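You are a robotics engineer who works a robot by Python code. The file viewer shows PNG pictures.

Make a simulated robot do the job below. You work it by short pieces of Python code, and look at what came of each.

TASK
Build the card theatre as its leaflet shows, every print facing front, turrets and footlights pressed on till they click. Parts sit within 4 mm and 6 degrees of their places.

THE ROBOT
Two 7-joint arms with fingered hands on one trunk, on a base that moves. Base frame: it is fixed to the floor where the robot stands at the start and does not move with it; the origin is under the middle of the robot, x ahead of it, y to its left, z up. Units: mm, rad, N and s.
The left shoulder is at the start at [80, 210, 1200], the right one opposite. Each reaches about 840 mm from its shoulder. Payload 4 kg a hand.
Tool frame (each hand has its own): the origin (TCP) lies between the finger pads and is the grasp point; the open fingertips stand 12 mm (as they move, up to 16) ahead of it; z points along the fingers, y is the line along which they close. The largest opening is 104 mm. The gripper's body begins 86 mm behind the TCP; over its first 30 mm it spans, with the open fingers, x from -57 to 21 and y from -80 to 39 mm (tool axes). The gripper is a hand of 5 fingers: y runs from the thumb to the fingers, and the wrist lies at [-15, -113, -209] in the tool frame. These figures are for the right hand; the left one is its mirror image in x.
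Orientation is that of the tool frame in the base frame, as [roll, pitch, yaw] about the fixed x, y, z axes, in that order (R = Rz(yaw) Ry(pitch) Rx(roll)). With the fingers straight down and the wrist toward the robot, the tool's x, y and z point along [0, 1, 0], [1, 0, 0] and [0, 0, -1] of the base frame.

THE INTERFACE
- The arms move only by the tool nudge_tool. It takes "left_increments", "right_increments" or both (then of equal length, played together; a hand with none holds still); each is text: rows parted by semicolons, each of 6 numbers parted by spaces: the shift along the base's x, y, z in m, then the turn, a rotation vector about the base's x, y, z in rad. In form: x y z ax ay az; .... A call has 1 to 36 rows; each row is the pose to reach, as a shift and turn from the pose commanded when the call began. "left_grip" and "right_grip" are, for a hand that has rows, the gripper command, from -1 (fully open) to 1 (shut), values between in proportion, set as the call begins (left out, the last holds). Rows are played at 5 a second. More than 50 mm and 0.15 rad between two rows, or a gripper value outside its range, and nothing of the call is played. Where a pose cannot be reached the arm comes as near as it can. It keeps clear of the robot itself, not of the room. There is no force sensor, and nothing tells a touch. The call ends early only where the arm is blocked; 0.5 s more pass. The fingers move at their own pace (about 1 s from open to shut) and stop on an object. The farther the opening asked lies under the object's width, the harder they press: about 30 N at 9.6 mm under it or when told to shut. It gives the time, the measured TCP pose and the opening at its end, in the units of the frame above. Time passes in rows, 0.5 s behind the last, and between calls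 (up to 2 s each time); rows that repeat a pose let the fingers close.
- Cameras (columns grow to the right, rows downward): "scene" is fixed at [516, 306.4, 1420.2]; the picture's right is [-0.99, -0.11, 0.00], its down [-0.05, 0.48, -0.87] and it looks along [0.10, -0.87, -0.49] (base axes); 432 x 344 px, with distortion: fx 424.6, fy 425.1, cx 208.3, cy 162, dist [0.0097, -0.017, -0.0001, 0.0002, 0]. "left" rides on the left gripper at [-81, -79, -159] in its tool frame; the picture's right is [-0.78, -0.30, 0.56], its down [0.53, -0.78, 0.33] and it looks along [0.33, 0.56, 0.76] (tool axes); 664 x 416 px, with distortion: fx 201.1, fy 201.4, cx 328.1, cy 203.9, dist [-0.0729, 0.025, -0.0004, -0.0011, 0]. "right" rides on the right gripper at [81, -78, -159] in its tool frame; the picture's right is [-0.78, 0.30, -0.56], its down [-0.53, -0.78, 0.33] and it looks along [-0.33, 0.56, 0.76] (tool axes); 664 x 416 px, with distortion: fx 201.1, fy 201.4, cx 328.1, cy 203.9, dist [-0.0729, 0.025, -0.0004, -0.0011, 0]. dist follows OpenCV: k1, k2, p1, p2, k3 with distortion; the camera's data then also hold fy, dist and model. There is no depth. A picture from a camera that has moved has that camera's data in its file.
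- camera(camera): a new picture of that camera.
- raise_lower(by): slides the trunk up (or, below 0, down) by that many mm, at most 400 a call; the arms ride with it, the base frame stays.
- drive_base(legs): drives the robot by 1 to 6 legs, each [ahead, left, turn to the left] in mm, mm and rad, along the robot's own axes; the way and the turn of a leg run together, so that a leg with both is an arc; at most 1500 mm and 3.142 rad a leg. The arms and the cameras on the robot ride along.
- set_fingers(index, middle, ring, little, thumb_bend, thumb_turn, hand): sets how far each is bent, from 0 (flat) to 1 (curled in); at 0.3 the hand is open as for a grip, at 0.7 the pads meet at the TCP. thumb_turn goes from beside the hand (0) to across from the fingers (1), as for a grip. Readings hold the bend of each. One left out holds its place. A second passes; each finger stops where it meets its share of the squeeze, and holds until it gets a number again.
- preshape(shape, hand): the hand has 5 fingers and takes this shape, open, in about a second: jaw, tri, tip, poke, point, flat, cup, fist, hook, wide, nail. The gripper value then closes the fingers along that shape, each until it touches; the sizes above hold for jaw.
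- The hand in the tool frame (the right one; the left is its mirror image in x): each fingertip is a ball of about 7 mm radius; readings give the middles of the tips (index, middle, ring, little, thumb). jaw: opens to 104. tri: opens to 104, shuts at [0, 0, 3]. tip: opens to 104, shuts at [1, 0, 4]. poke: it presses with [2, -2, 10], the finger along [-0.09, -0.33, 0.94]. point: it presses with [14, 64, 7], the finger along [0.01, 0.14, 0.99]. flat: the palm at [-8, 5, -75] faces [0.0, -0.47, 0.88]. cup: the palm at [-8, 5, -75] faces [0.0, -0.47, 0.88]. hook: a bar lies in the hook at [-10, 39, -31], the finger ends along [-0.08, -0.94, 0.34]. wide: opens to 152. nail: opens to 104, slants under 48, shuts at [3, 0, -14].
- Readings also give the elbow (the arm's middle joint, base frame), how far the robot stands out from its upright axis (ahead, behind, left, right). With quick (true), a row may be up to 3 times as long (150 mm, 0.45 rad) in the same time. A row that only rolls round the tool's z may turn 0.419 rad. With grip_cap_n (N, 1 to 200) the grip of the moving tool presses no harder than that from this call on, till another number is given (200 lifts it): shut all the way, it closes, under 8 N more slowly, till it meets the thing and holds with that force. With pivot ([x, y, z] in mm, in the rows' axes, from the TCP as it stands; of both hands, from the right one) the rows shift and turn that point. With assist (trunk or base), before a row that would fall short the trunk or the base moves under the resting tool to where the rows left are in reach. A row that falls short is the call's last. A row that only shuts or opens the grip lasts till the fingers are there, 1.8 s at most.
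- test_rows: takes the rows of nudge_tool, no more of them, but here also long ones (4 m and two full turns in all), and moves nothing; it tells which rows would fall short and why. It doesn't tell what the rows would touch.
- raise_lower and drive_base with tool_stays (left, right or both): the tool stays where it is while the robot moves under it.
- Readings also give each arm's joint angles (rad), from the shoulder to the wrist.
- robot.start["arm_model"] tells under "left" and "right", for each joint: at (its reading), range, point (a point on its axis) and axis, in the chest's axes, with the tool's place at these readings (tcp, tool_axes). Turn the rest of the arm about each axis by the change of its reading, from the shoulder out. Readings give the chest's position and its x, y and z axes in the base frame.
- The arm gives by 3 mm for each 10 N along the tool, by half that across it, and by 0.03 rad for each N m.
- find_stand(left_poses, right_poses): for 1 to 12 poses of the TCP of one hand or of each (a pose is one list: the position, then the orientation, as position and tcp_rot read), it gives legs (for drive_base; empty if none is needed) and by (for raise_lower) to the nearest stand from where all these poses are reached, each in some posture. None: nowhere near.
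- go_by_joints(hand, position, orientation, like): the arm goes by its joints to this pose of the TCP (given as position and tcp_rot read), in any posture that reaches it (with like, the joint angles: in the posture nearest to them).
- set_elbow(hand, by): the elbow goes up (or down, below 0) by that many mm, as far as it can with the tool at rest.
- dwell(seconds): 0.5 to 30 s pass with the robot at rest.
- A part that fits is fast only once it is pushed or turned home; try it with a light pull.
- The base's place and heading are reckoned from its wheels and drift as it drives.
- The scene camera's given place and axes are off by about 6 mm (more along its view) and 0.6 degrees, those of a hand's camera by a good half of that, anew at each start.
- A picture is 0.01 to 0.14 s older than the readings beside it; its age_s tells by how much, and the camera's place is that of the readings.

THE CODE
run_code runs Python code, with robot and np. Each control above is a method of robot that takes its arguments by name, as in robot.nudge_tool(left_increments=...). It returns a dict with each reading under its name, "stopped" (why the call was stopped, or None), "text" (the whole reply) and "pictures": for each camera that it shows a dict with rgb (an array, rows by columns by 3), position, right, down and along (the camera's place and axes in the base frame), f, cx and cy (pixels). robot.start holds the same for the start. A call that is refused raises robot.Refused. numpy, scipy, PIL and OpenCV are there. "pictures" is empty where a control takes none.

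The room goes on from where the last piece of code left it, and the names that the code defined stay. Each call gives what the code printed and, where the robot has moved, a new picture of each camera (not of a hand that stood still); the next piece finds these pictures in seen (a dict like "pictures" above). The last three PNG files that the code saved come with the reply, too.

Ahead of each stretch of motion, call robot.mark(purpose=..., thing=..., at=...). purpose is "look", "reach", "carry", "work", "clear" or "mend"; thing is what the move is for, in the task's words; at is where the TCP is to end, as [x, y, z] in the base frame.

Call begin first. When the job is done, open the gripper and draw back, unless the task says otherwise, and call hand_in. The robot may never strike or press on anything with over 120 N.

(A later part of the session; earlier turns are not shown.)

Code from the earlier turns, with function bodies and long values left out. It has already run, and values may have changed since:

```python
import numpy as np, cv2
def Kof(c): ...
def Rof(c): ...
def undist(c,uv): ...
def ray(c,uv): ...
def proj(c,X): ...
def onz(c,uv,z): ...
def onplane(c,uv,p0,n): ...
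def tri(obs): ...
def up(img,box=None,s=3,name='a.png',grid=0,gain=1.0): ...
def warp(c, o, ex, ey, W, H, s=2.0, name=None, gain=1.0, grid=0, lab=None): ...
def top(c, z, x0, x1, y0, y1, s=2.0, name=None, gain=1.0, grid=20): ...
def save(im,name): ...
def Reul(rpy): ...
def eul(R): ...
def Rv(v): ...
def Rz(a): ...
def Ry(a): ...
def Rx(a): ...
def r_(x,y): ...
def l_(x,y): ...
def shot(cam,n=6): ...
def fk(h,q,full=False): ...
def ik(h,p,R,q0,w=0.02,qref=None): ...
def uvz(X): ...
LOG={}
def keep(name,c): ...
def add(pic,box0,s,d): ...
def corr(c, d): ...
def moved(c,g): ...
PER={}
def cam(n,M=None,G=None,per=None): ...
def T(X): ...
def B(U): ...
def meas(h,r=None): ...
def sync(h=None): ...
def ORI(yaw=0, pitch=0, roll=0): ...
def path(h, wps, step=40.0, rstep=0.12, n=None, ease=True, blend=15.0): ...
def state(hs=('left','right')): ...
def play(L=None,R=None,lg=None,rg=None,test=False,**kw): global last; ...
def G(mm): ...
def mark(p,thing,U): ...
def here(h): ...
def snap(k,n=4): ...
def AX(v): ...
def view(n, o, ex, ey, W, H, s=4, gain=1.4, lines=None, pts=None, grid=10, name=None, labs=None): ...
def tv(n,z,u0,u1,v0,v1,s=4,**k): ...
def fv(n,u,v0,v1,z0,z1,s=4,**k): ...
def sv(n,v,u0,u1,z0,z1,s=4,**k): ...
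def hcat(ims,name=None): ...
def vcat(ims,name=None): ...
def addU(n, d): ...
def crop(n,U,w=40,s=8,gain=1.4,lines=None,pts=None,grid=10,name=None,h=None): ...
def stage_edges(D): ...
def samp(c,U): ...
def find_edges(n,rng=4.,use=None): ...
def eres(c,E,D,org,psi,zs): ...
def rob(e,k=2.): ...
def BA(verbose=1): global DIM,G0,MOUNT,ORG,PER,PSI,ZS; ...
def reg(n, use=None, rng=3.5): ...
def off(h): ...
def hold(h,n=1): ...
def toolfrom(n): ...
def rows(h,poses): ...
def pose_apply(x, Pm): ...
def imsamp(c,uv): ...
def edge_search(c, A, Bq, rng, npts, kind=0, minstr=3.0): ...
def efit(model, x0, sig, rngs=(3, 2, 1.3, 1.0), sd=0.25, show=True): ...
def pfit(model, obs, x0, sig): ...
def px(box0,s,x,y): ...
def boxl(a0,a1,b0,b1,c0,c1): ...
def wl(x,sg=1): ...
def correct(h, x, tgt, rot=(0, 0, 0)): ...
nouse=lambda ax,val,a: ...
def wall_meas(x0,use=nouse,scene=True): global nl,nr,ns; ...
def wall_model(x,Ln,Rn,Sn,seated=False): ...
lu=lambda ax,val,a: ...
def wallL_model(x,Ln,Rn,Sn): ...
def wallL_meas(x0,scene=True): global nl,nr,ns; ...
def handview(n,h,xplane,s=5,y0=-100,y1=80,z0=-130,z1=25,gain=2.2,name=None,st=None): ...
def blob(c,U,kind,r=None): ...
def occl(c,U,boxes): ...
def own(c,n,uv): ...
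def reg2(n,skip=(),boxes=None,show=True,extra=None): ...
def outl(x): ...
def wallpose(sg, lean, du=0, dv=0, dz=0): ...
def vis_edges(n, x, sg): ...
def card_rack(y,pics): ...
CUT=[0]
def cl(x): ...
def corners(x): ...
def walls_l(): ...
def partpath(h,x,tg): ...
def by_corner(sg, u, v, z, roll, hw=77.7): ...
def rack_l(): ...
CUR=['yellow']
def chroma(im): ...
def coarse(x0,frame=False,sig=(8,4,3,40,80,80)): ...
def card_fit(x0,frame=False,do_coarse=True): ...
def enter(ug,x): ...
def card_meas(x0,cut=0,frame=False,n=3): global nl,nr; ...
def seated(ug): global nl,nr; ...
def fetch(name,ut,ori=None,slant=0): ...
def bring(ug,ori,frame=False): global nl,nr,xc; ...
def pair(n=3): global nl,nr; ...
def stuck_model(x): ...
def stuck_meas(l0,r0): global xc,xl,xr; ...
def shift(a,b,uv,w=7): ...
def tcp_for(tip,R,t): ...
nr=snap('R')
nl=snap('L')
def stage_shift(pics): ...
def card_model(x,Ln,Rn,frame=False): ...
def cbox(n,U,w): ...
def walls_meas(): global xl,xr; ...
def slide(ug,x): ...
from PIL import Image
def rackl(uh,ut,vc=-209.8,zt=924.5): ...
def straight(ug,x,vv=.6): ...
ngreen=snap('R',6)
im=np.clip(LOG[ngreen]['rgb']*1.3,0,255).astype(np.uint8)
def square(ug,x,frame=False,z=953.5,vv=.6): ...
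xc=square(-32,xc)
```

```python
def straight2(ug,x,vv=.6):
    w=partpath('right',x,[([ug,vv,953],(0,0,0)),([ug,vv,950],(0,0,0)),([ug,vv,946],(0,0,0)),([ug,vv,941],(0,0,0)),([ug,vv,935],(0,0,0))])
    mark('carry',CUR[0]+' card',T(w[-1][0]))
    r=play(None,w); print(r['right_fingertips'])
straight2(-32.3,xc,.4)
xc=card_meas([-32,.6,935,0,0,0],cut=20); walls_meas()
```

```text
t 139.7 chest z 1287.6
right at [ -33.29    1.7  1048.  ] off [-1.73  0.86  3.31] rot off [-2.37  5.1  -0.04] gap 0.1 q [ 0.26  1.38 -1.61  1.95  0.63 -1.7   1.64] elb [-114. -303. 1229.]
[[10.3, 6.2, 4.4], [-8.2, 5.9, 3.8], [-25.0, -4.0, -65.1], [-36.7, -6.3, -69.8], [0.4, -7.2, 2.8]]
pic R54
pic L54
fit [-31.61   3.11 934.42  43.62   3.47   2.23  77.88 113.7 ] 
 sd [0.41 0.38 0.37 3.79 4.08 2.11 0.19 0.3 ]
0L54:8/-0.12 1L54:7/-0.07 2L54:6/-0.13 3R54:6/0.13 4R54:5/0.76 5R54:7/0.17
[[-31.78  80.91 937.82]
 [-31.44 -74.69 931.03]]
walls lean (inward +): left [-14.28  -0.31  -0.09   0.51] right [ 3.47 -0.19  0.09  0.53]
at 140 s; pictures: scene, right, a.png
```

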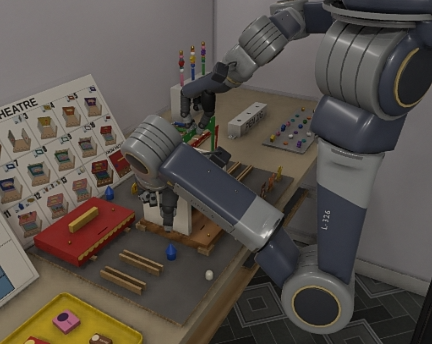

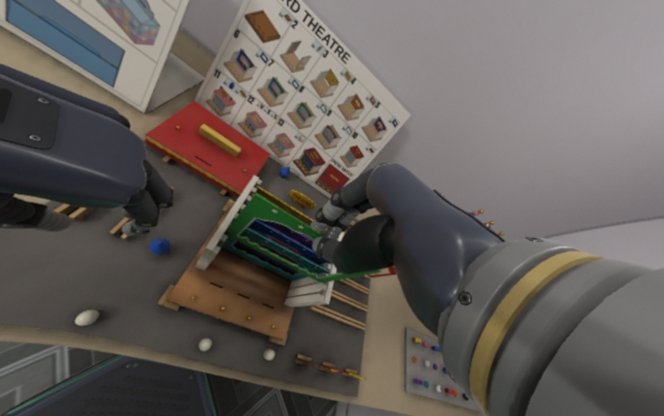

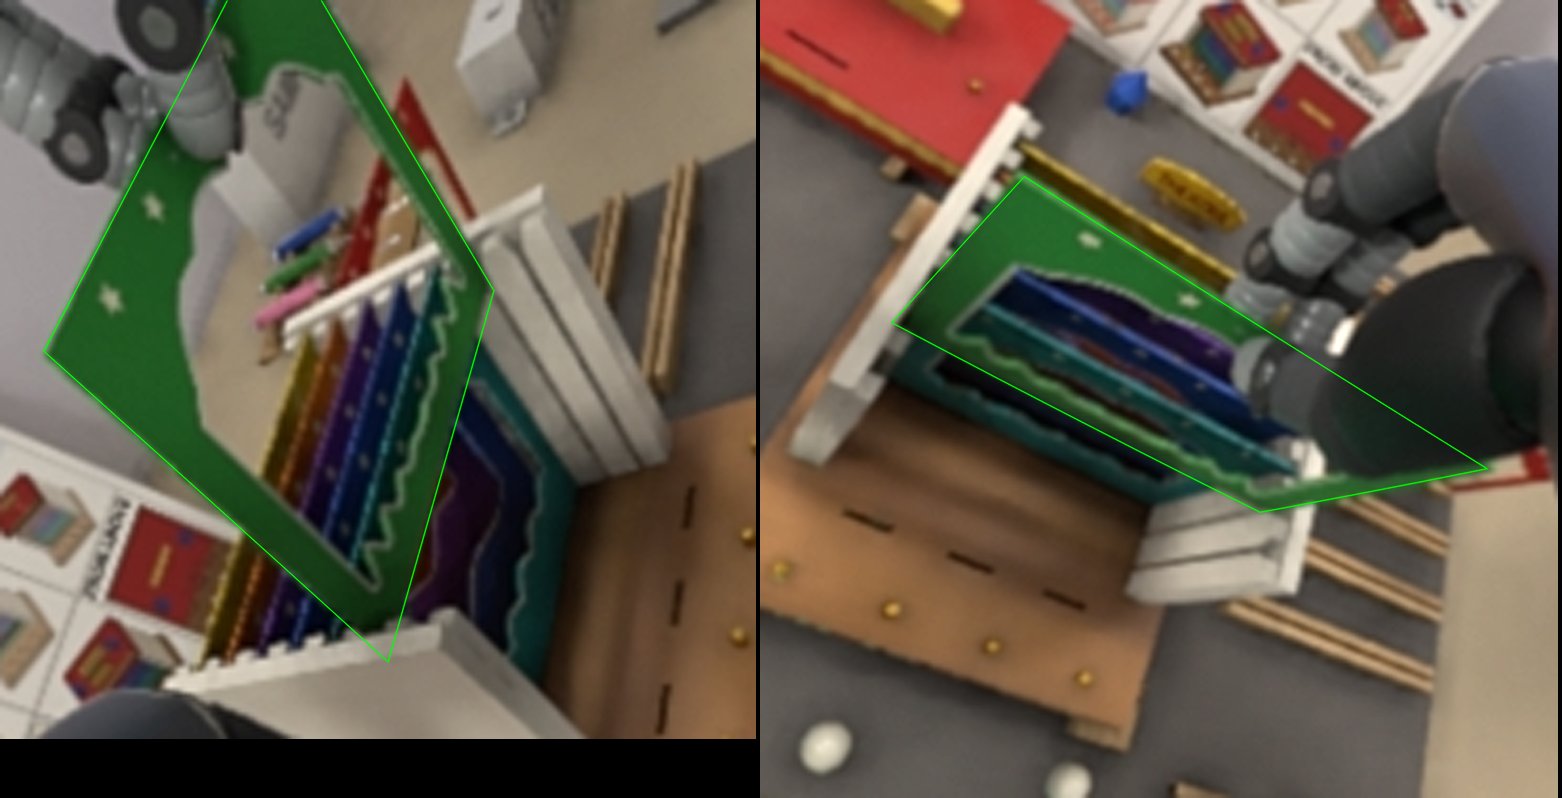

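```python
w=partpath('right',xc,[([-32,1.3,931],(20,0,0)),([-32,.5,926],(3,0,0)),([-32,.4,918],(0,0,0))])
mark('carry','green card',T(w[-1][0]))
r=play(None,w); print(r['right_fingertips'])
xc=card_meas([-32,.6,918,0,0,0],cut=37); walls_meas()
```

```text
t 140.7 chest z 1287.6
right at [ -32.92    4.06 1030.  ] off [-0.58  0.97  1.78] rot off [0.19 6.39 4.03] gap 0.2 q [ 0.22  1.35 -1.66  1.91  0.59 -1.7   1.65] elb [-113. -295. 1226.]
[[9.7, 5.2, 4.0], [-8.8, 5.0, 3.8], [-25.0, -4.0, -65.1], [-36.7, -6.3, -69.8], [-0.9, -7.3, 2.6]]
pic R55
pic L55
fit [-32.73   1.29 916.89   5.76   7.33  -4.19  77.87 113.69] 
 sd [0.53 0.46 0.4  4.88 5.54 2.25 0.2  0.3 ]
0L55:8/-0.17 1L55:7/0.03 2L55:5/-0.28 3R55:6/0.35 4R55:6/0.43 5R55:6/-0.16
[[-32.4   79.15 917.34]
 [-33.06 -76.58 916.44]]
walls lean (inward +): left [-3.33 -0.45 -0.13  0.45] right [ 7.53 -0.32  0.06  0.57]
at 141 s; pictures: scene, right, a.png
```

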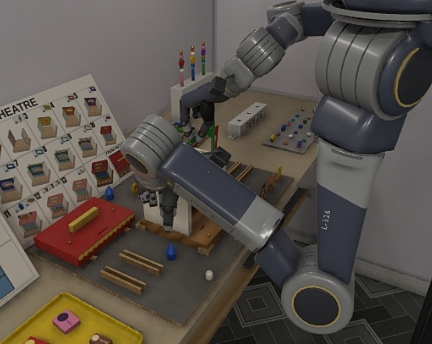

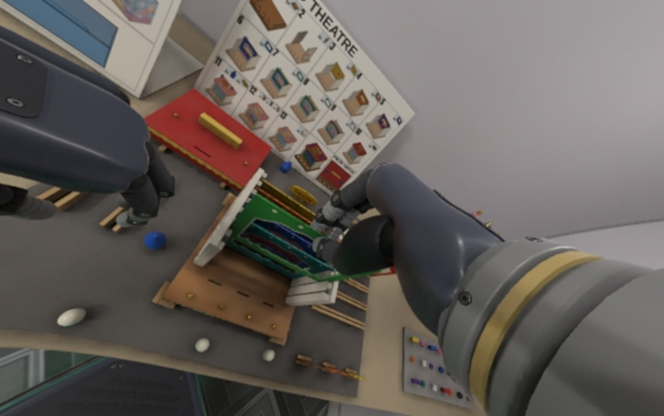

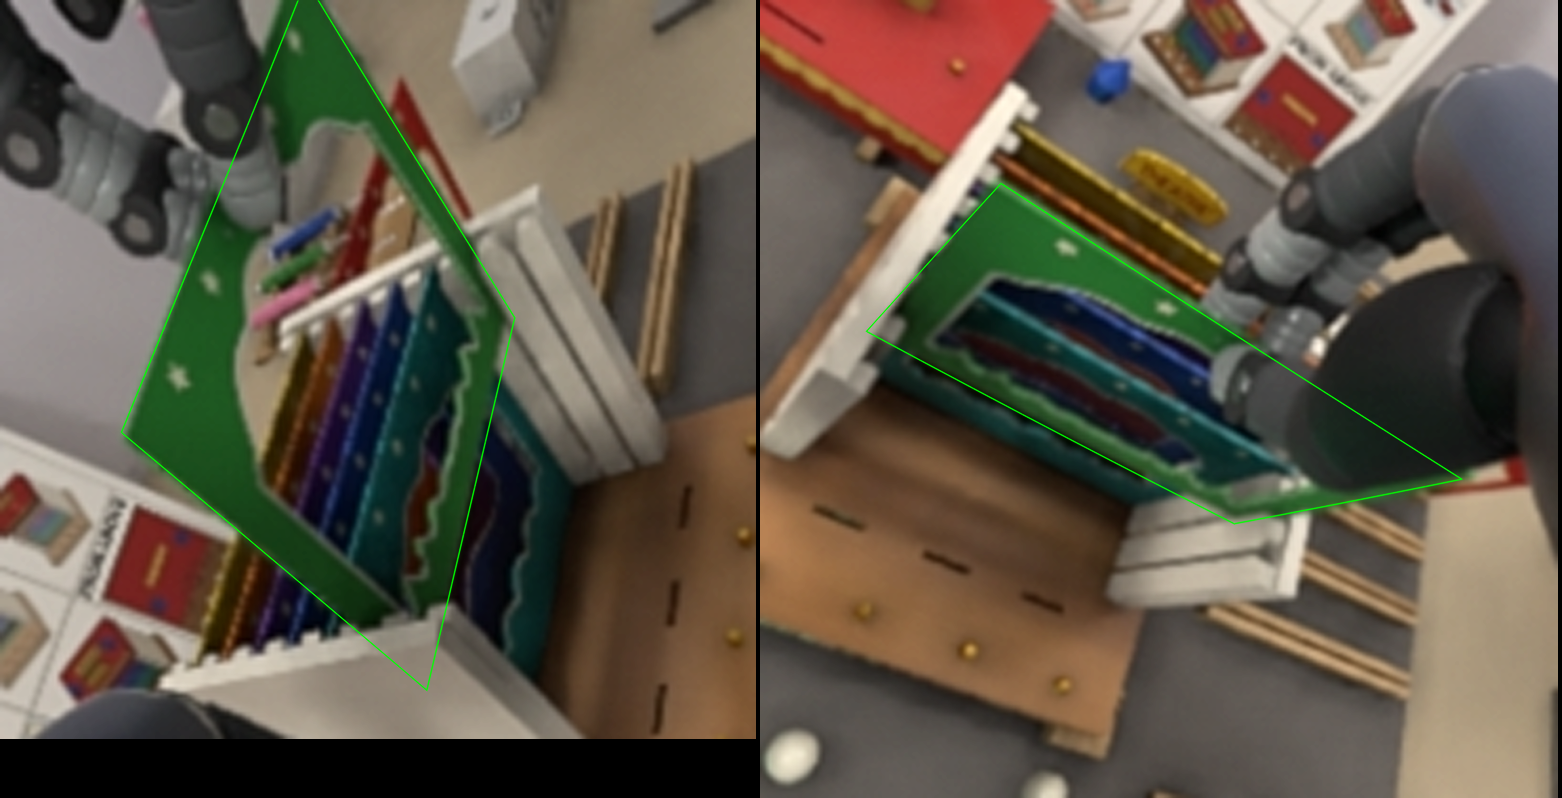

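```python
if slide(-32,xc): seated(-32)
```

```text
t 142.2 chest z 1289.9
right at [-33.84   4.64 958.7 ] off [-1.38  1.89  2.03] rot off [ 3.72  1.78 -2.54] gap 0.6 q [ 0.22  1.23 -1.84  1.83  0.41 -1.58  1.74] elb [-123. -292. 1194.]
t 143.5 chest z 1289.9
right at [-32.53   4.9  957.7 ] off [-0.08  2.15  1.03] rot off [ 3.72  1.78 -2.54] gap 5.5 q [ 0.23  1.23 -1.84  1.82  0.41 -1.58  1.74] elb [-118. -292. 1194.]
[[9.4, 11.4, 3.2], [-8.1, 10.7, 4.6], [-25.1, -6.4, -59.5], [-36.4, -8.1, -63.7], [0.1, -11.0, 2.8]]
pic R56
pic L56
at 144 s; pictures: scene, right, a.png
```

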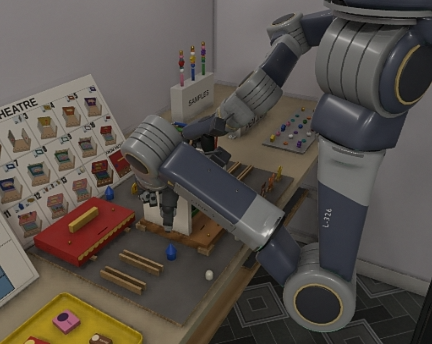

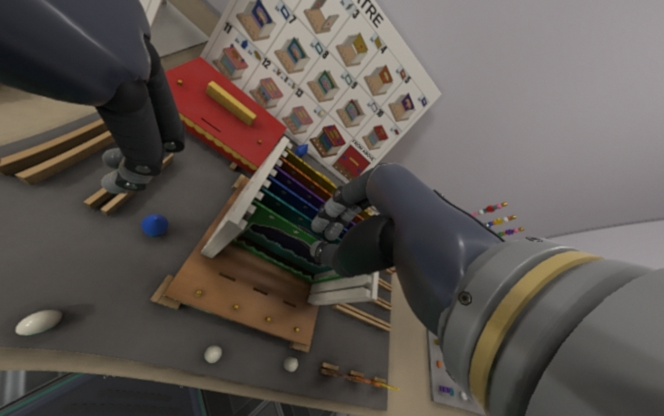

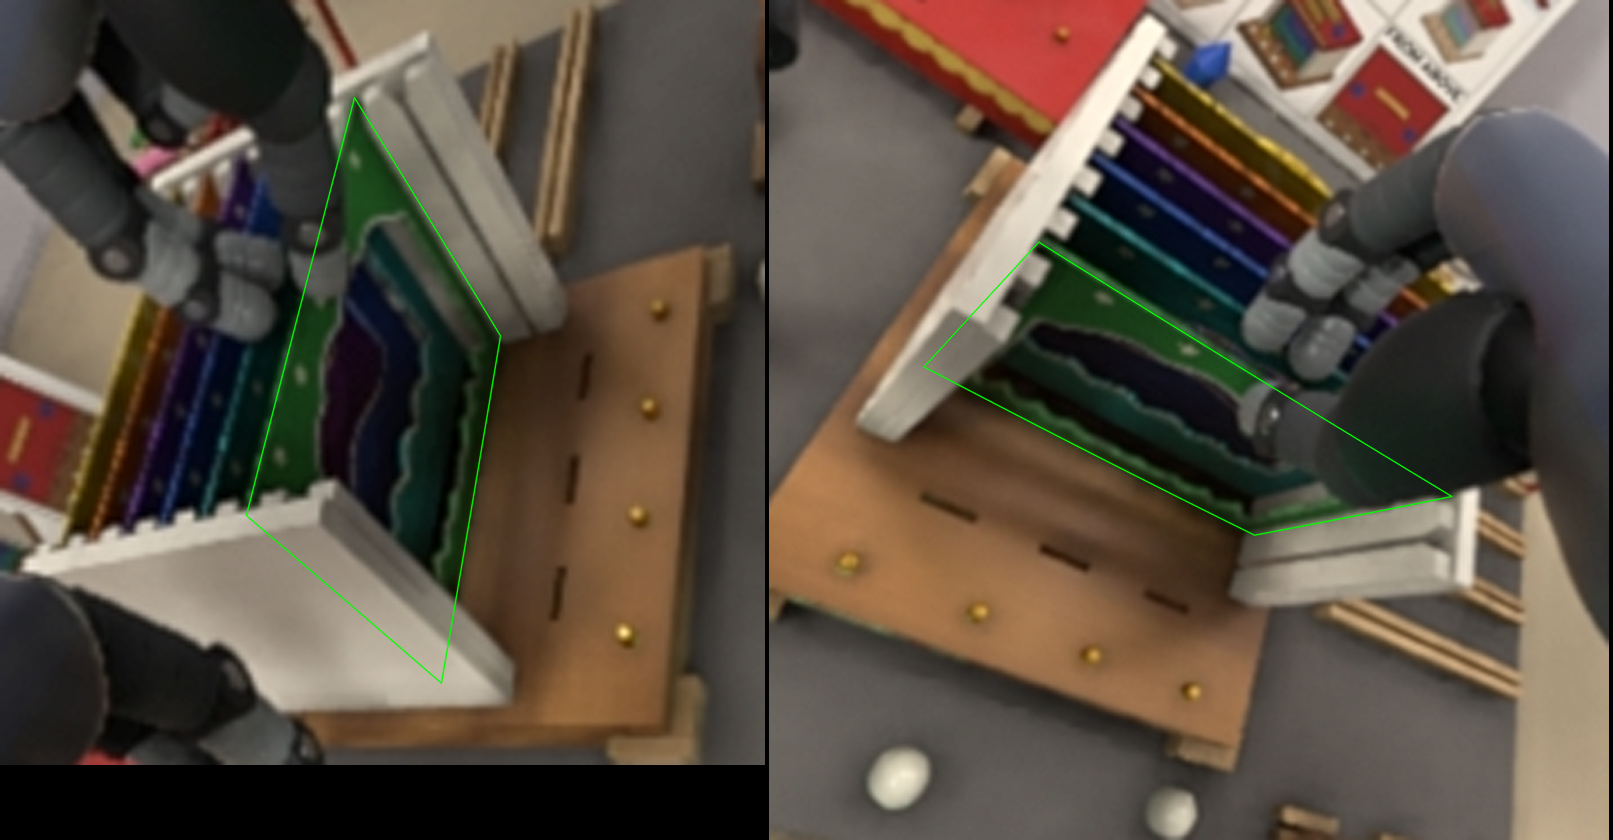

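```python
fetch('red',70.5)
nred=snap('R',6)
```

```text
t 146.6 chest z 1288.9
right at [  70.8  -207.95  922.7 ] off [-0.4   2.65  3.2 ] rot off [-1.1   2.73 -1.53] gap 11.4 q [ 0.91  1.33 -1.95  1.65  0.6  -0.83  1.18] elb [-231. -452. 1225.]
t 147.5 chest z 1288.9
right at [  71.07 -207.83  922.8 ] off [-0.13  2.77  3.3 ] rot off [-1.1   2.73 -1.53] gap 0.0 q [ 0.91  1.33 -1.95  1.65  0.6  -0.83  1.18] elb [-231. -452. 1225.]
[[8.2, 4.6, 5.8], [-9.0, 4.7, 4.4], [-25.1, -7.3, -55.7], [-35.4, -9.3, -61.5], [-0.2, -8.4, 3.3]]
pic R57
at 148 s; pictures: scene, right
```

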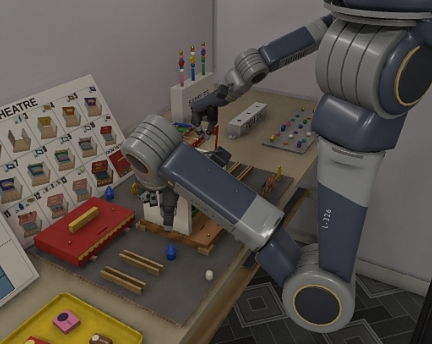

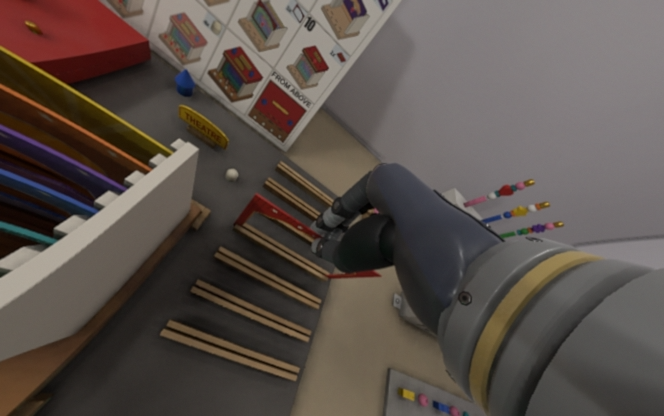

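```python
bring(-48,ORI(1.5,4),frame=True)
print(xc)
```

```text
t 150.8 chest z 1290.6
right at [ -47.32    2.19 1068.  ] off [-0.82  2.19  1.  ] rot off [-3.06  2.14 -1.2 ] gap 0.0 q [ 0.26  1.64 -1.7   2.    0.87 -1.55  1.76] elb [-113. -309. 1312.]
[[9.8, 6.4, 4.4], [-8.4, 6.2, 3.8], [-26.2, -5.0, -66.4], [-37.4, -5.8, -71.4], [0.1, -5.6, 2.9]]
pic R58
pic L57
R58 per [ 0.57  0.81  0.63 -1.3   2.34 -1.75] fl1:2/0.3 fl2:2/0.2 fl3:2/0.0 peg1:2/0.2 peg2:2/0.1 peg3:2/0.2 peg4:2/0.1 rpegL:2/0.2 rpegR:2/0.1 front:8/0.2 left:6/0.3 right:1/0.2 fs-1:2/0.0 fe-1-1:1/0.2 fe-11:1/0.4 fs0:2/0.0 fe0-1:1/0.3 fe01:1/0.2 fs1:2/0.1 fe1-1:1/0.0 fe11:1/0.2
L57 per [ 0.38 -0.34 -0.05  1.05  1.43  1.07] fl1:2/0.1 fl2:2/0.4 fl3:2/0.2 peg1:2/0.3 peg2:2/0.1 peg3:2/0.4 peg4:2/0.2 front:8/0.0 left:3/0.3 right:1/0.1 fs-1:2/0.1 fe-1-1:1/0.1 fe-11:1/0.2 fs0:2/0.0 fe0-1:1/0.1 fe01:1/0.0 fs1:2/0.1 fe1-1:1/0.1 fe11:1/0.2
coarse [-41.14   4.89 957.36  65.91 -38.69  34.36]
fit [-43.01   7.33 957.16  77.4  -21.82  34.78  77.81 113.2 ] 
 sd [0.32 0.35 0.33 2.7  3.18 2.57 0.29 0.3 ]
0L57:3/-0.09 1L57:5/0.03 2L57:6/0.02 3R58:6/0.01 4R58:7/-0.00 5R58:7/0.03
[[-45.78  84.86 963.15]
 [-40.24 -70.21 951.18]]
[-43.01   7.33 957.16  77.4  -21.82  34.78  77.81 113.2 ]
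at 151 s; pictures: scene, right, a.png
```

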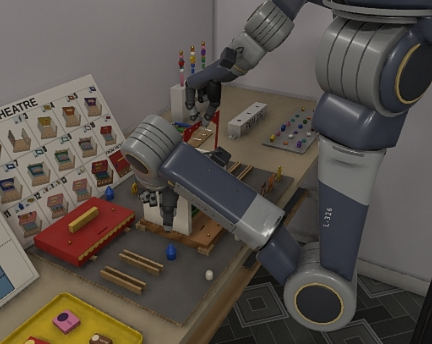

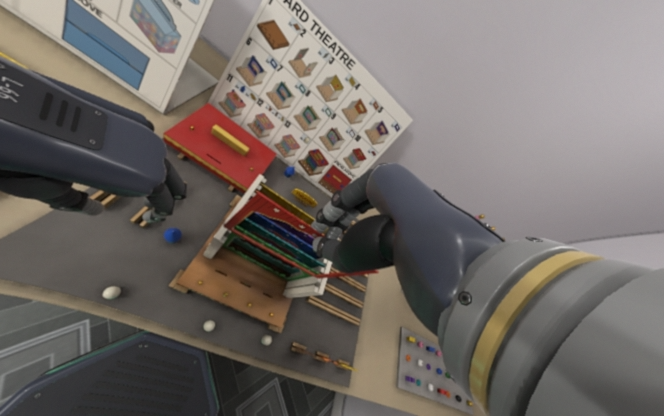

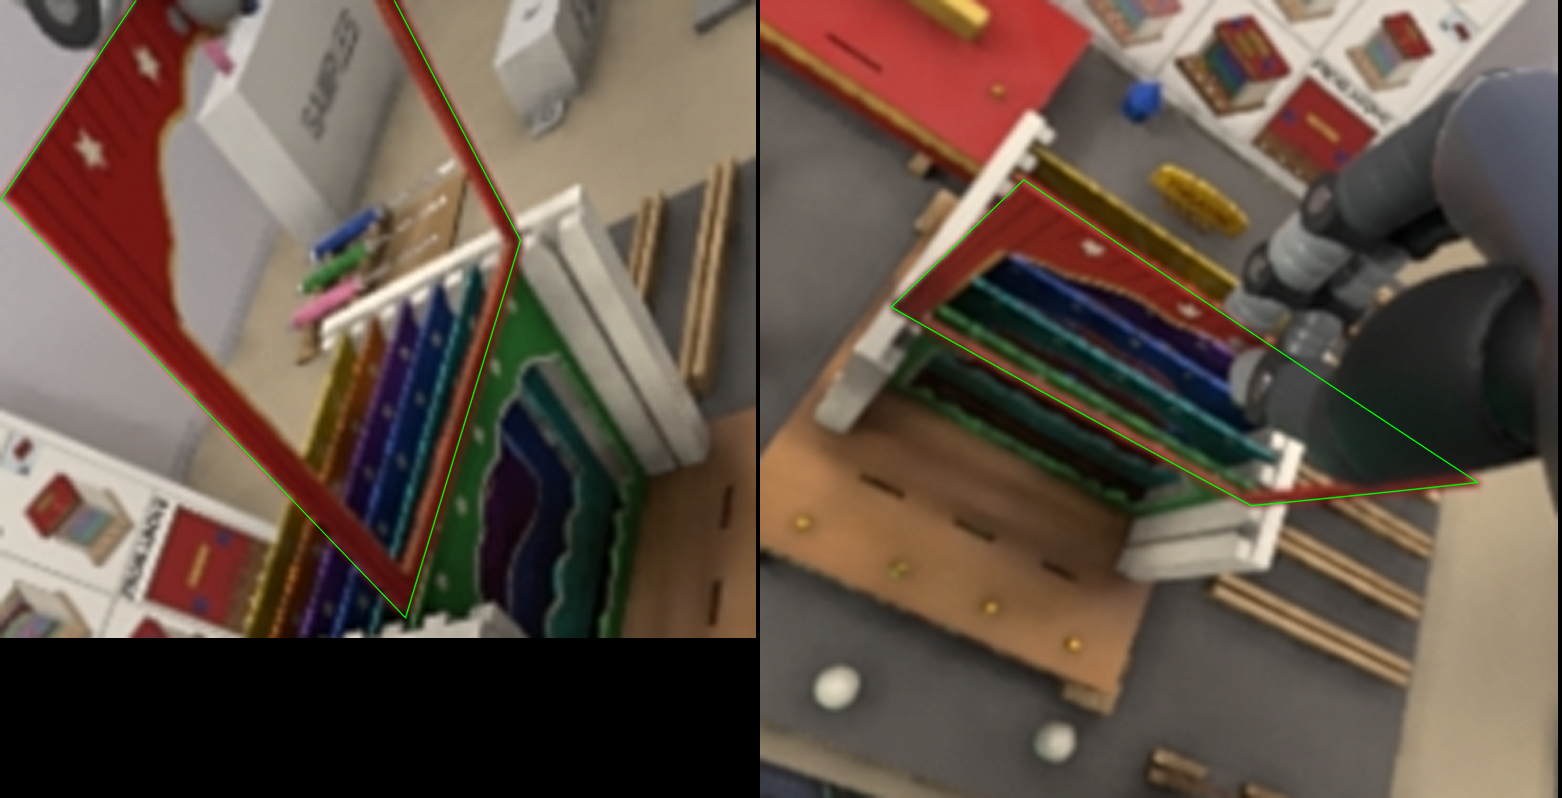

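```python
CUT[0]=0
x=efit(lambda x:card_model(x,nl,nr,False),np.r_[xc[:6],77.8,113.7],[4,4,4,40,40,40,.2,.3],rngs=(2,1.5,1)); print(corners(x))
if np.abs(x[:3]-xc[:3]).max()<1.5: xc=x
w=partpath('right',xc,[([-45.5,3.5,957.5],xc[3:6]/2),([-48,.5,954],(0,0,0))])
mark('carry','red card',T(w[-1][0]))
r=play(None,w); print(r['right_fingertips'])
xc=card_meas([-48,.5,954,0,0,0],cut=0)
```

```text
fit [-42.35   6.99 955.66  88.56 -26.58  39.94  78.1  114.15] 
 sd [0.17 0.22 0.21 2.19 1.87 1.68 0.18 0.23]
0L57:7/-0.16 1L57:5/-0.22 2L57:6/0.02 3R58:6/0.14 4R58:5/0.72 5R58:7/-0.02 6L57:10/-0.21 7R58:10/0.39
[[-45.56  84.72 962.52]
 [-39.15 -70.74 948.79]]
t 151.7 chest z 1290.6
right at [ -50.92    2.87 1065.3 ] off [-1.82  1.    1.34] rot off [-2.78  3.68  1.45] gap 0.0 q [ 0.18  1.64 -1.7   1.94  0.93 -1.63  1.76] elb [-104. -286. 1312.]
[[9.8, 6.4, 4.4], [-8.4, 6.2, 3.8], [-26.2, -5.0, -66.4], [-37.4, -5.8, -71.4], [0.1, -5.6, 2.9]]
pic R59
pic L58
fit [-44.85  -3.54 954.4  -12.25 -36.82  -8.98  77.73 113.42] 
 sd [0.15 0.24 0.21 2.63 1.8  1.77 0.19 0.23]
0L58:8/0.05 1L58:4/-0.21 2L58:6/0.04 3R59:6/-0.09 4R59:2/-0.75 5R59:5/0.40 6L58:10/0.09 7R59:10/-0.04
[[-44.13  74.18 953.46]
 [-45.56 -81.26 955.34]]
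at 152 s; pictures: scene, right, a.png
```

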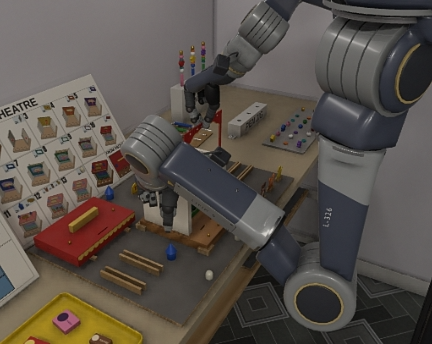

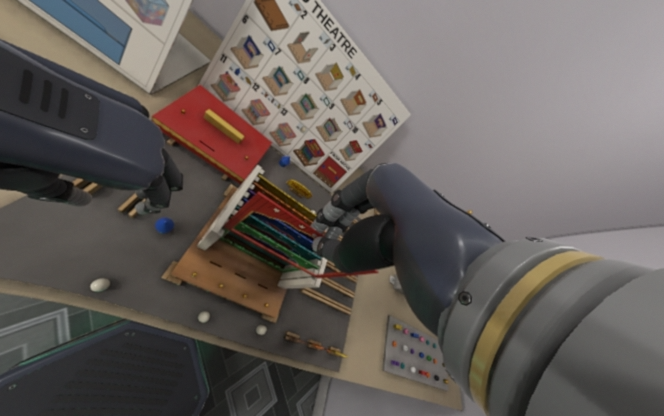

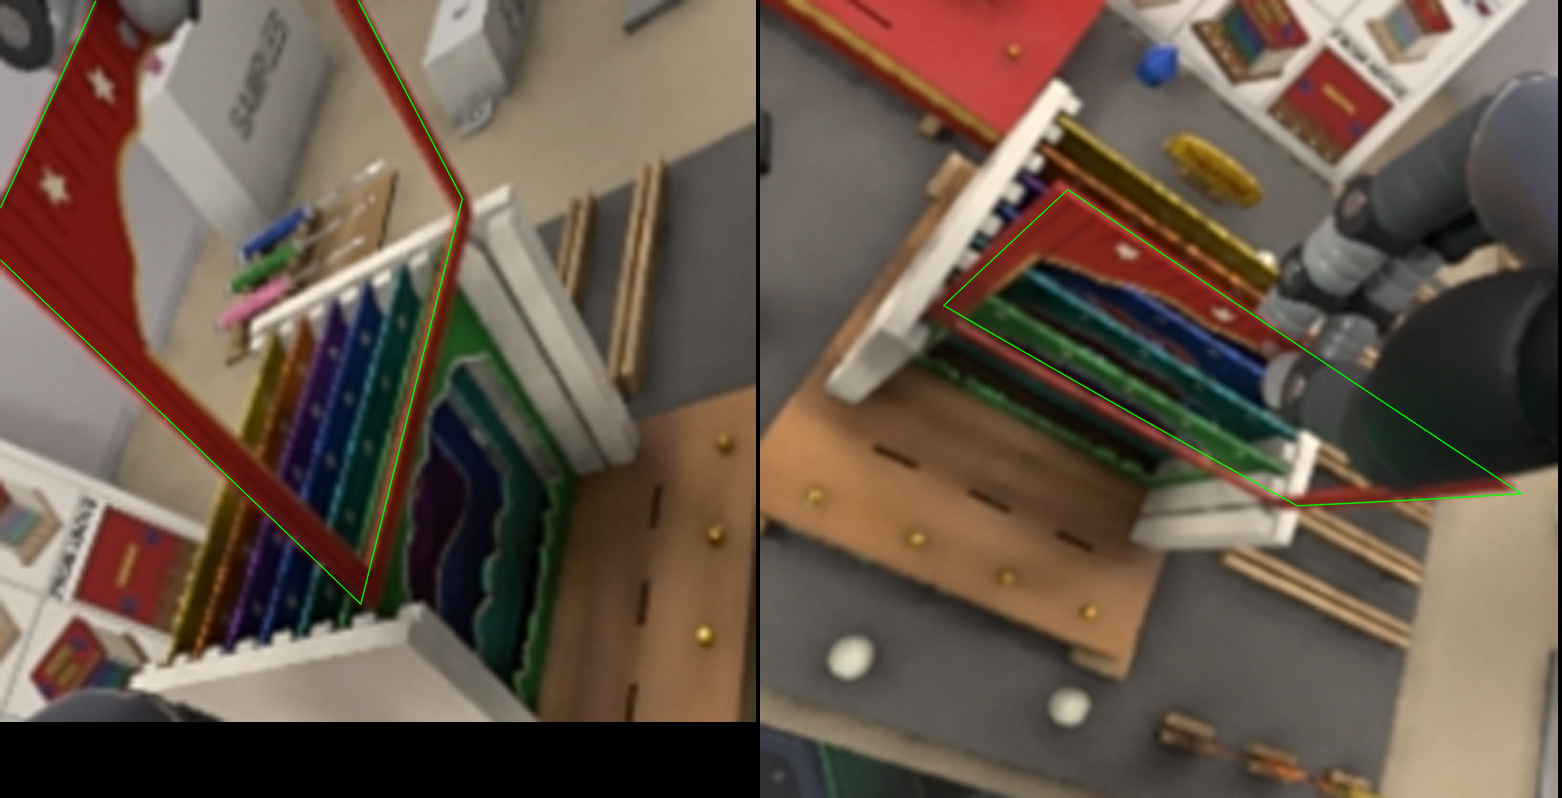

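```python
import cv2
from scipy import ndimage as ndi
from scipy.optimize import least_squares
def samp(img,uv):
    return np.stack([ndi.map_coordinates(img[...,k].astype(float),[uv[...,1],uv[...,0]],order=1,mode='nearest') for k in range(3)],-1)
print(type(LOG[nl]['rgb']),LOG[nl]['rgb'].dtype, proj(cam(nl),B([0,0,900])), proj(cam(nl),np.array([B([0,0,900]),B([0,1,900])])).shape)
x0=np.r_[-48.5,-.8,953,-5,0,0,77.8,113.7]
def cpts(x): return [pose_apply(x,[0,s*77.8,z]) for s,z in ((1,0),(-1,0),(1,113.7),(-1,113.7))]
ims=[crop(nl,c,14,16,lines=cl(x0),grid=0) for c in cpts(x0)[:3]]
ims2=[crop(nr,c,14,16,lines=cl(x0),grid=0) for c in cpts(x0)]
vcat([hcat(ims),hcat(ims2)],'a.png')
```

```text
<class 'numpy.ndarray'> uint8 [327.07 127.09] (2, 2)
at 152 s; pictures: a.png
```

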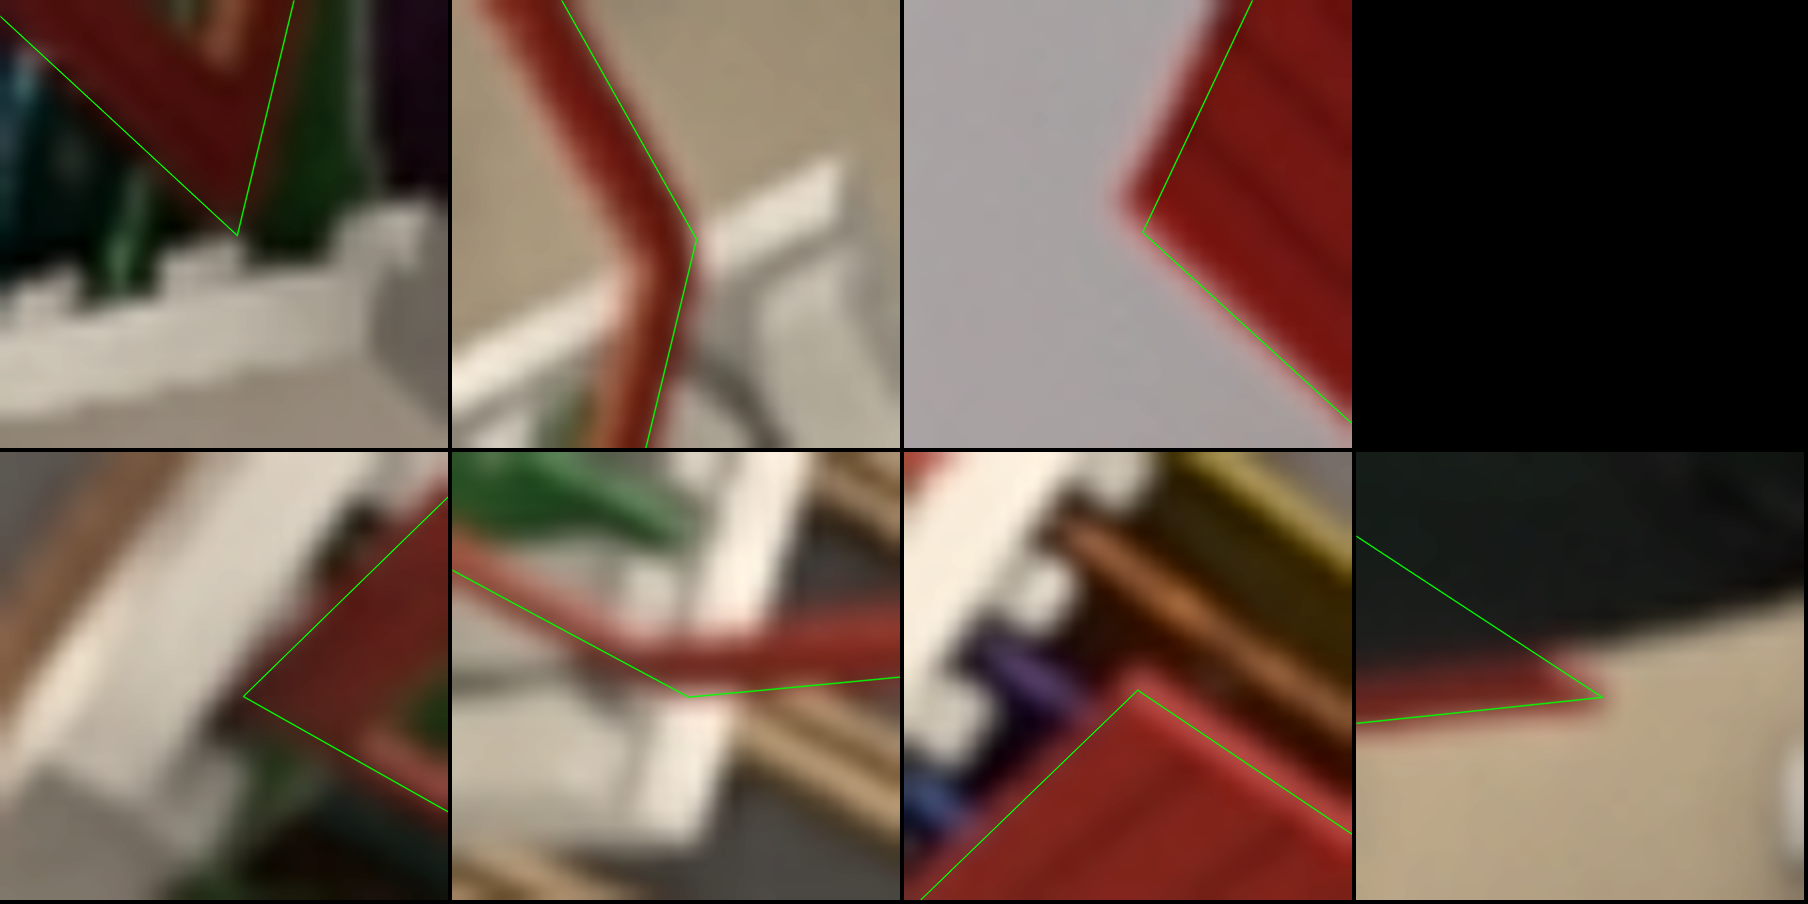

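```python
def pick(n,U,w,s,x,y):
    b=cbox(n,U,w); return px(b,s,x,y)
C=cpts(x0)
obs=[(nl,[-1,77.8,0],pick(nl,C[0],14,16,240,240)),(nl,[-1,-77.8,0],pick(nl,C[1],14,16,253,245)),(nl,[1,77.8,113.7],pick(nl,C[2],14,16,214,200)),
     (nr,[-1,77.8,0],pick(nr,C[0],14,16,222,255)),(nr,[-1,-77.8,0],pick(nr,C[1],14,16,198,240)),(nr,[1,77.8,113.7],pick(nr,C[2],14,16,238,208)),(nr,[-1,-77.8,113.7],pick(nr,C[3],14,16,252,256))]
def posefit(obs,x0):
    def f(x): return np.concatenate([proj(cam(n),B(pose_apply(x,P)))-uv for n,P,uv in obs])
    s=least_squares(f,x0[:6]); print(s.x,np.round(s.fun,1)); return s.x
x1=posefit(obs,x0)
x=efit(lambda x:card_model(x,nl,nr,False),np.r_[x1,77.8,113.7],[2,2,2,20,20,20,.2,.3],rngs=(1.3,1,1)); print(corners(x))
hcat([crop(nl,[x[0],0,970],90,4.2,lines=cl(x),grid=0),crop(nr,[x[0],0,980],105,3.8,lines=cl(x),grid=0)],'a.png')
```

```text
[-48.99   0.8  953.68   6.97   0.78   6.69] [ 0.1 -0.2 -0.1  0.3 -0.7  0.4 -0.5 -0.3  1.3  0.5  0.2  0.9 -0.8 -0. ]
fit [-48.79   0.51 953.04   2.89   2.23   4.39  77.85 114.03] 
 sd [0.2  0.21 0.22 2.5  2.18 1.93 0.18 0.24]
0L58:5/-0.37 1L58:5/-0.17 2L58:6/0.06 3R59:6/0.05 4R59:6/0.12 5R59:7/0.08 6L58:9/-0.15 7R59:8/0.95
[[-49.13  78.37 953.27]
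 [-48.45 -77.34 952.82]]
at 152 s; pictures: a.png
```

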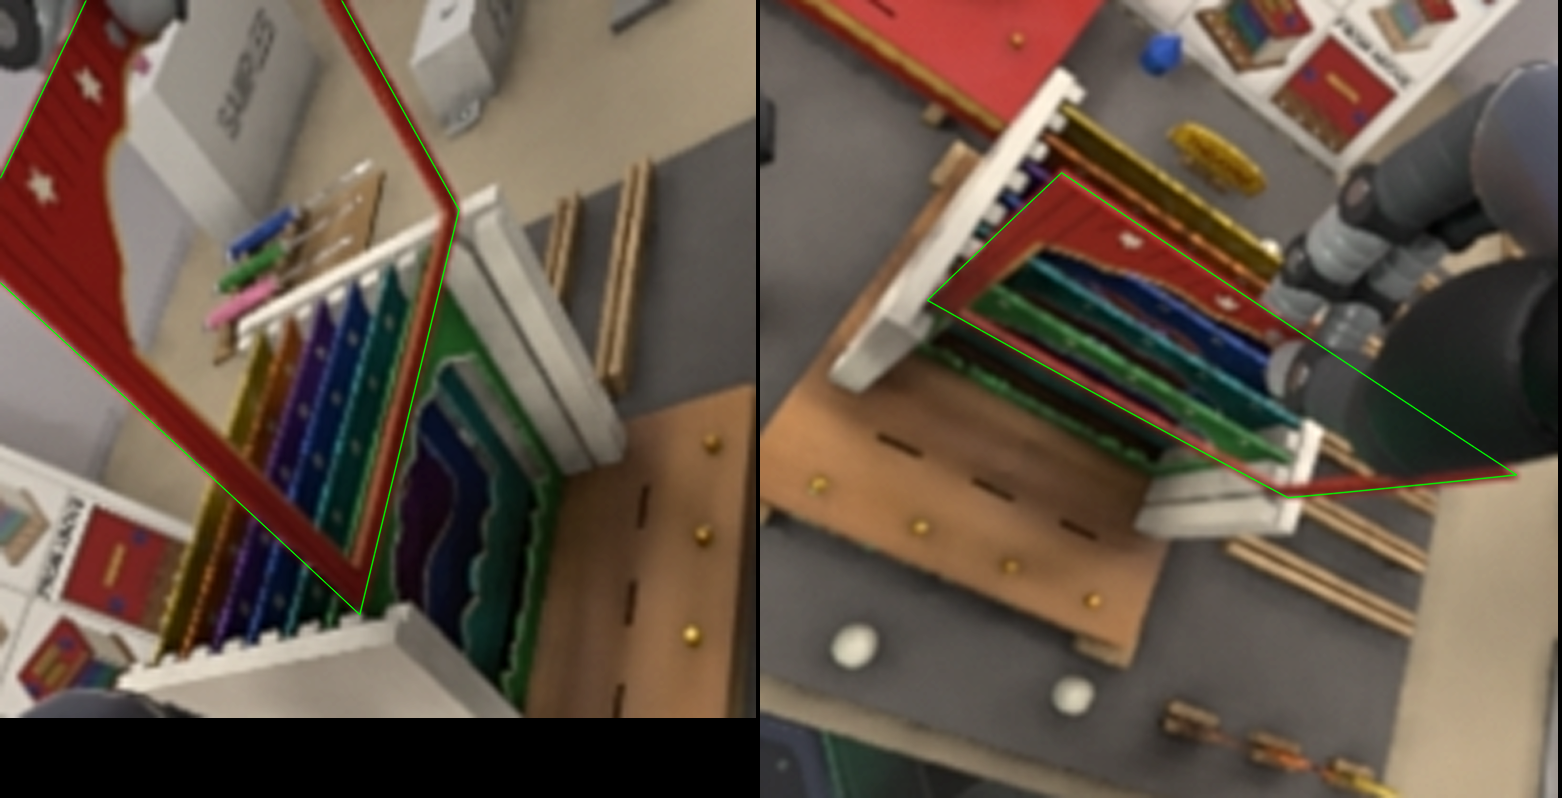

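```python
xc=x
w=partpath('right',xc,[([-48.3,.3,z],(0,0,0)) for z in (951,948,945,941,935)])
mark('carry','red card',T(w[-1][0]))
r=play(None,w); print(r['right_fingertips'])
def card_meas2(x0,cut,rngs=(2,1.5,1,1)):
    global nl,nr
    pl,pr=PER[nl],PER[nr]
    nr=snap('R',3); nl=snap('L',3); PER[nl]=pl.copy(); PER[nr]=pr.copy(); reg2(nr,skip=('back',),show=False); reg2(nl,skip=('back',),show=False)
    CUT[0]=cut
    x=efit(lambda x:card_model(x,nl,nr,False),np.r_[x0[:6],77.8,113.7],[4,4,4,40,40,40,.2,.3],rngs=rngs); print(corners(x))
    hcat([crop(nl,[x[0],0,970],90,4.2,lines=cl(x),grid=0),crop(nr,[x[0],0,980],105,3.8,lines=cl(x),grid=0)],'a.png')
    return x
xc=card_meas2([-48,.6,935.5,0,0,0],20); walls_meas()
```

```text
t 153.1 chest z 1290.6
right at [ -49.52    4.16 1047.1 ] off [-0.68  2.17  1.19] rot off [0.1  2.93 5.07] gap 0.0 q [ 0.18  1.6  -1.75  1.92  0.87 -1.61  1.77] elb [-106. -280. 1303.]
[[9.8, 6.4, 4.4], [-8.8, 5.7, 3.4], [-25.1, -4.1, -65.6], [-37.4, -5.8, -71.4], [0.1, -5.6, 2.9]]
pic R60
pic L59
fit [-49.5   -0.64 933.8    0.49  22.84   3.15  77.82 113.69] 
 sd [0.42 0.42 0.38 4.16 4.18 1.97 0.2  0.3 ]
0L59:8/-0.10 1L59:6/-0.15 2L59:4/-0.07 3R60:6/0.11 4R60:4/0.43 5R60:7/0.20
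[[-49.74  77.17 933.84]
 [-49.25 -78.46 933.75]]
walls lean (inward +): left [-4.16 -0.45 -0.14  0.46] right [-2.6  -0.26  0.09  0.52]
at 153 s; pictures: scene, right, a.png
```

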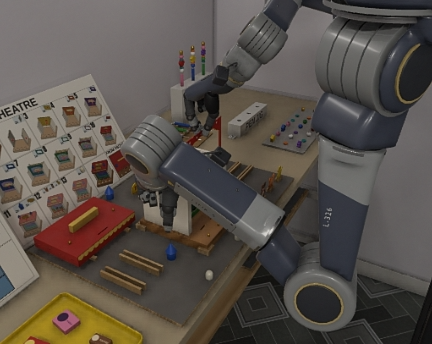

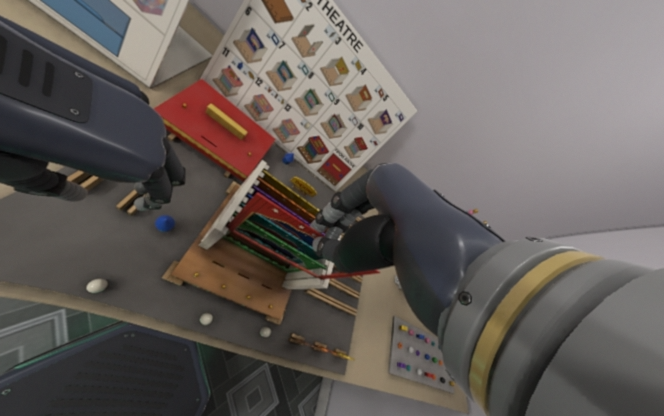

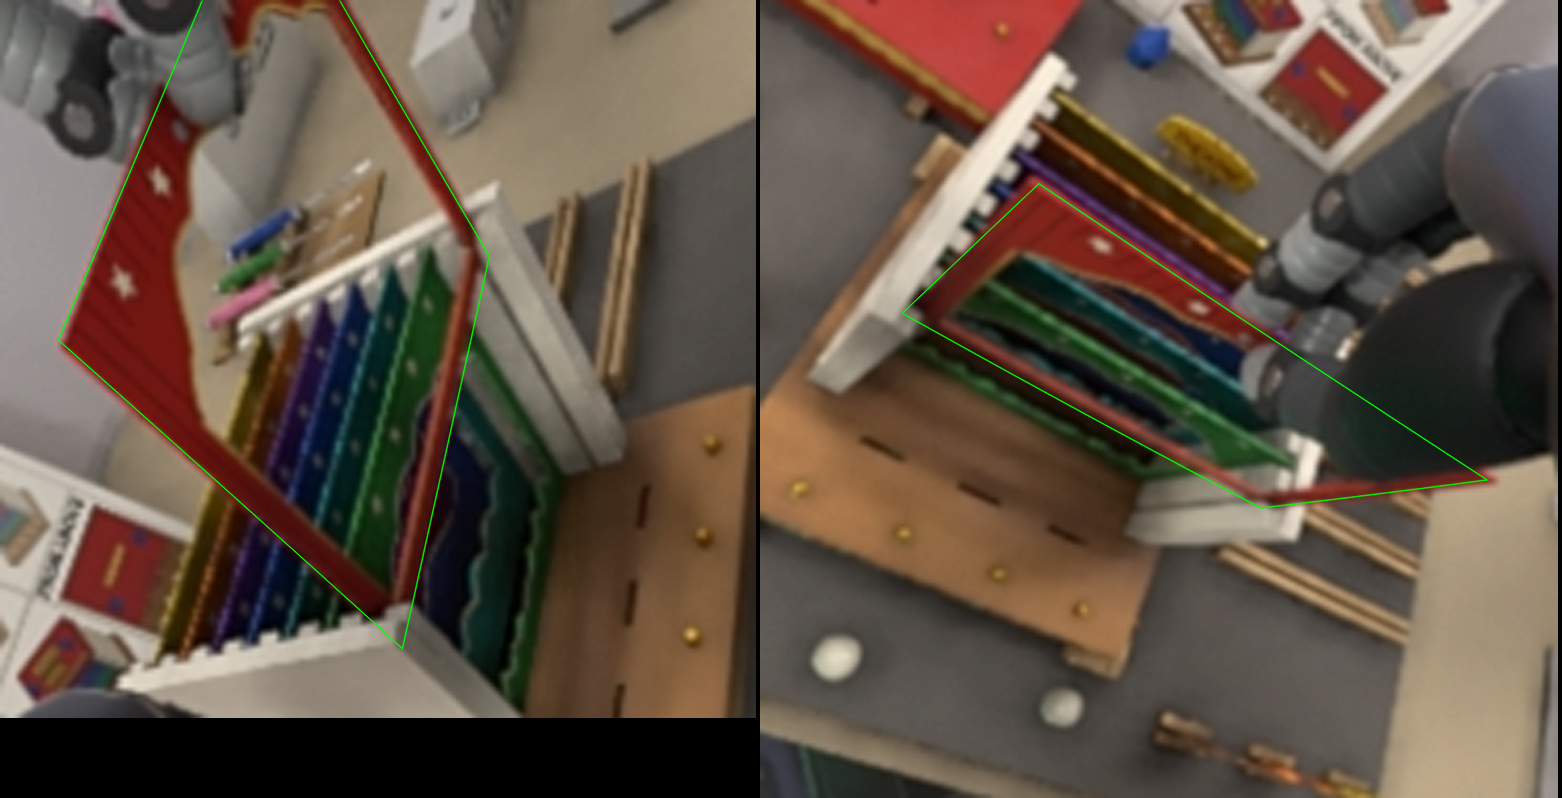

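```python
def m2(x):
    M=card_model(x,nl,nr,False)
    M.append((nl,pose_apply(x,[-1,40,0]),pose_apply(x,[-1,-65,0]),10,0)); M.append((nr,pose_apply(x,[-1,60,0]),pose_apply(x,[-1,-65,0]),10,0))
    return M
x=efit(m2,np.r_[-48.3,.3,935,-3,8,3,77.8,113.7],[3,3,3,30,30,30,.2,.3],rngs=(1.5,1.2,1,1)); print(corners(x))
hcat([crop(nl,[x[0],0,970],90,4.2,lines=cl(x),grid=0),crop(nr,[x[0],0,980],105,3.8,lines=cl(x),grid=0)],'a.png')
```

```text
fit [-46.53  -2.32 934.2  -34.24  -6.11 -16.68  77.74 114.17] 
 sd [0.15 0.22 0.25 2.63 1.79 1.89 0.18 0.26]
0L59:3/0.70 1L59:6/-0.21 2L59:6/0.16 3R60:6/-0.11 4R60:7/-0.10 5R60:7/0.25 6L59:9/-0.20 7R60:10/0.15
[[-45.23  75.37 931.54]
 [-47.84 -80.   936.86]]
at 153 s; pictures: a.png
```

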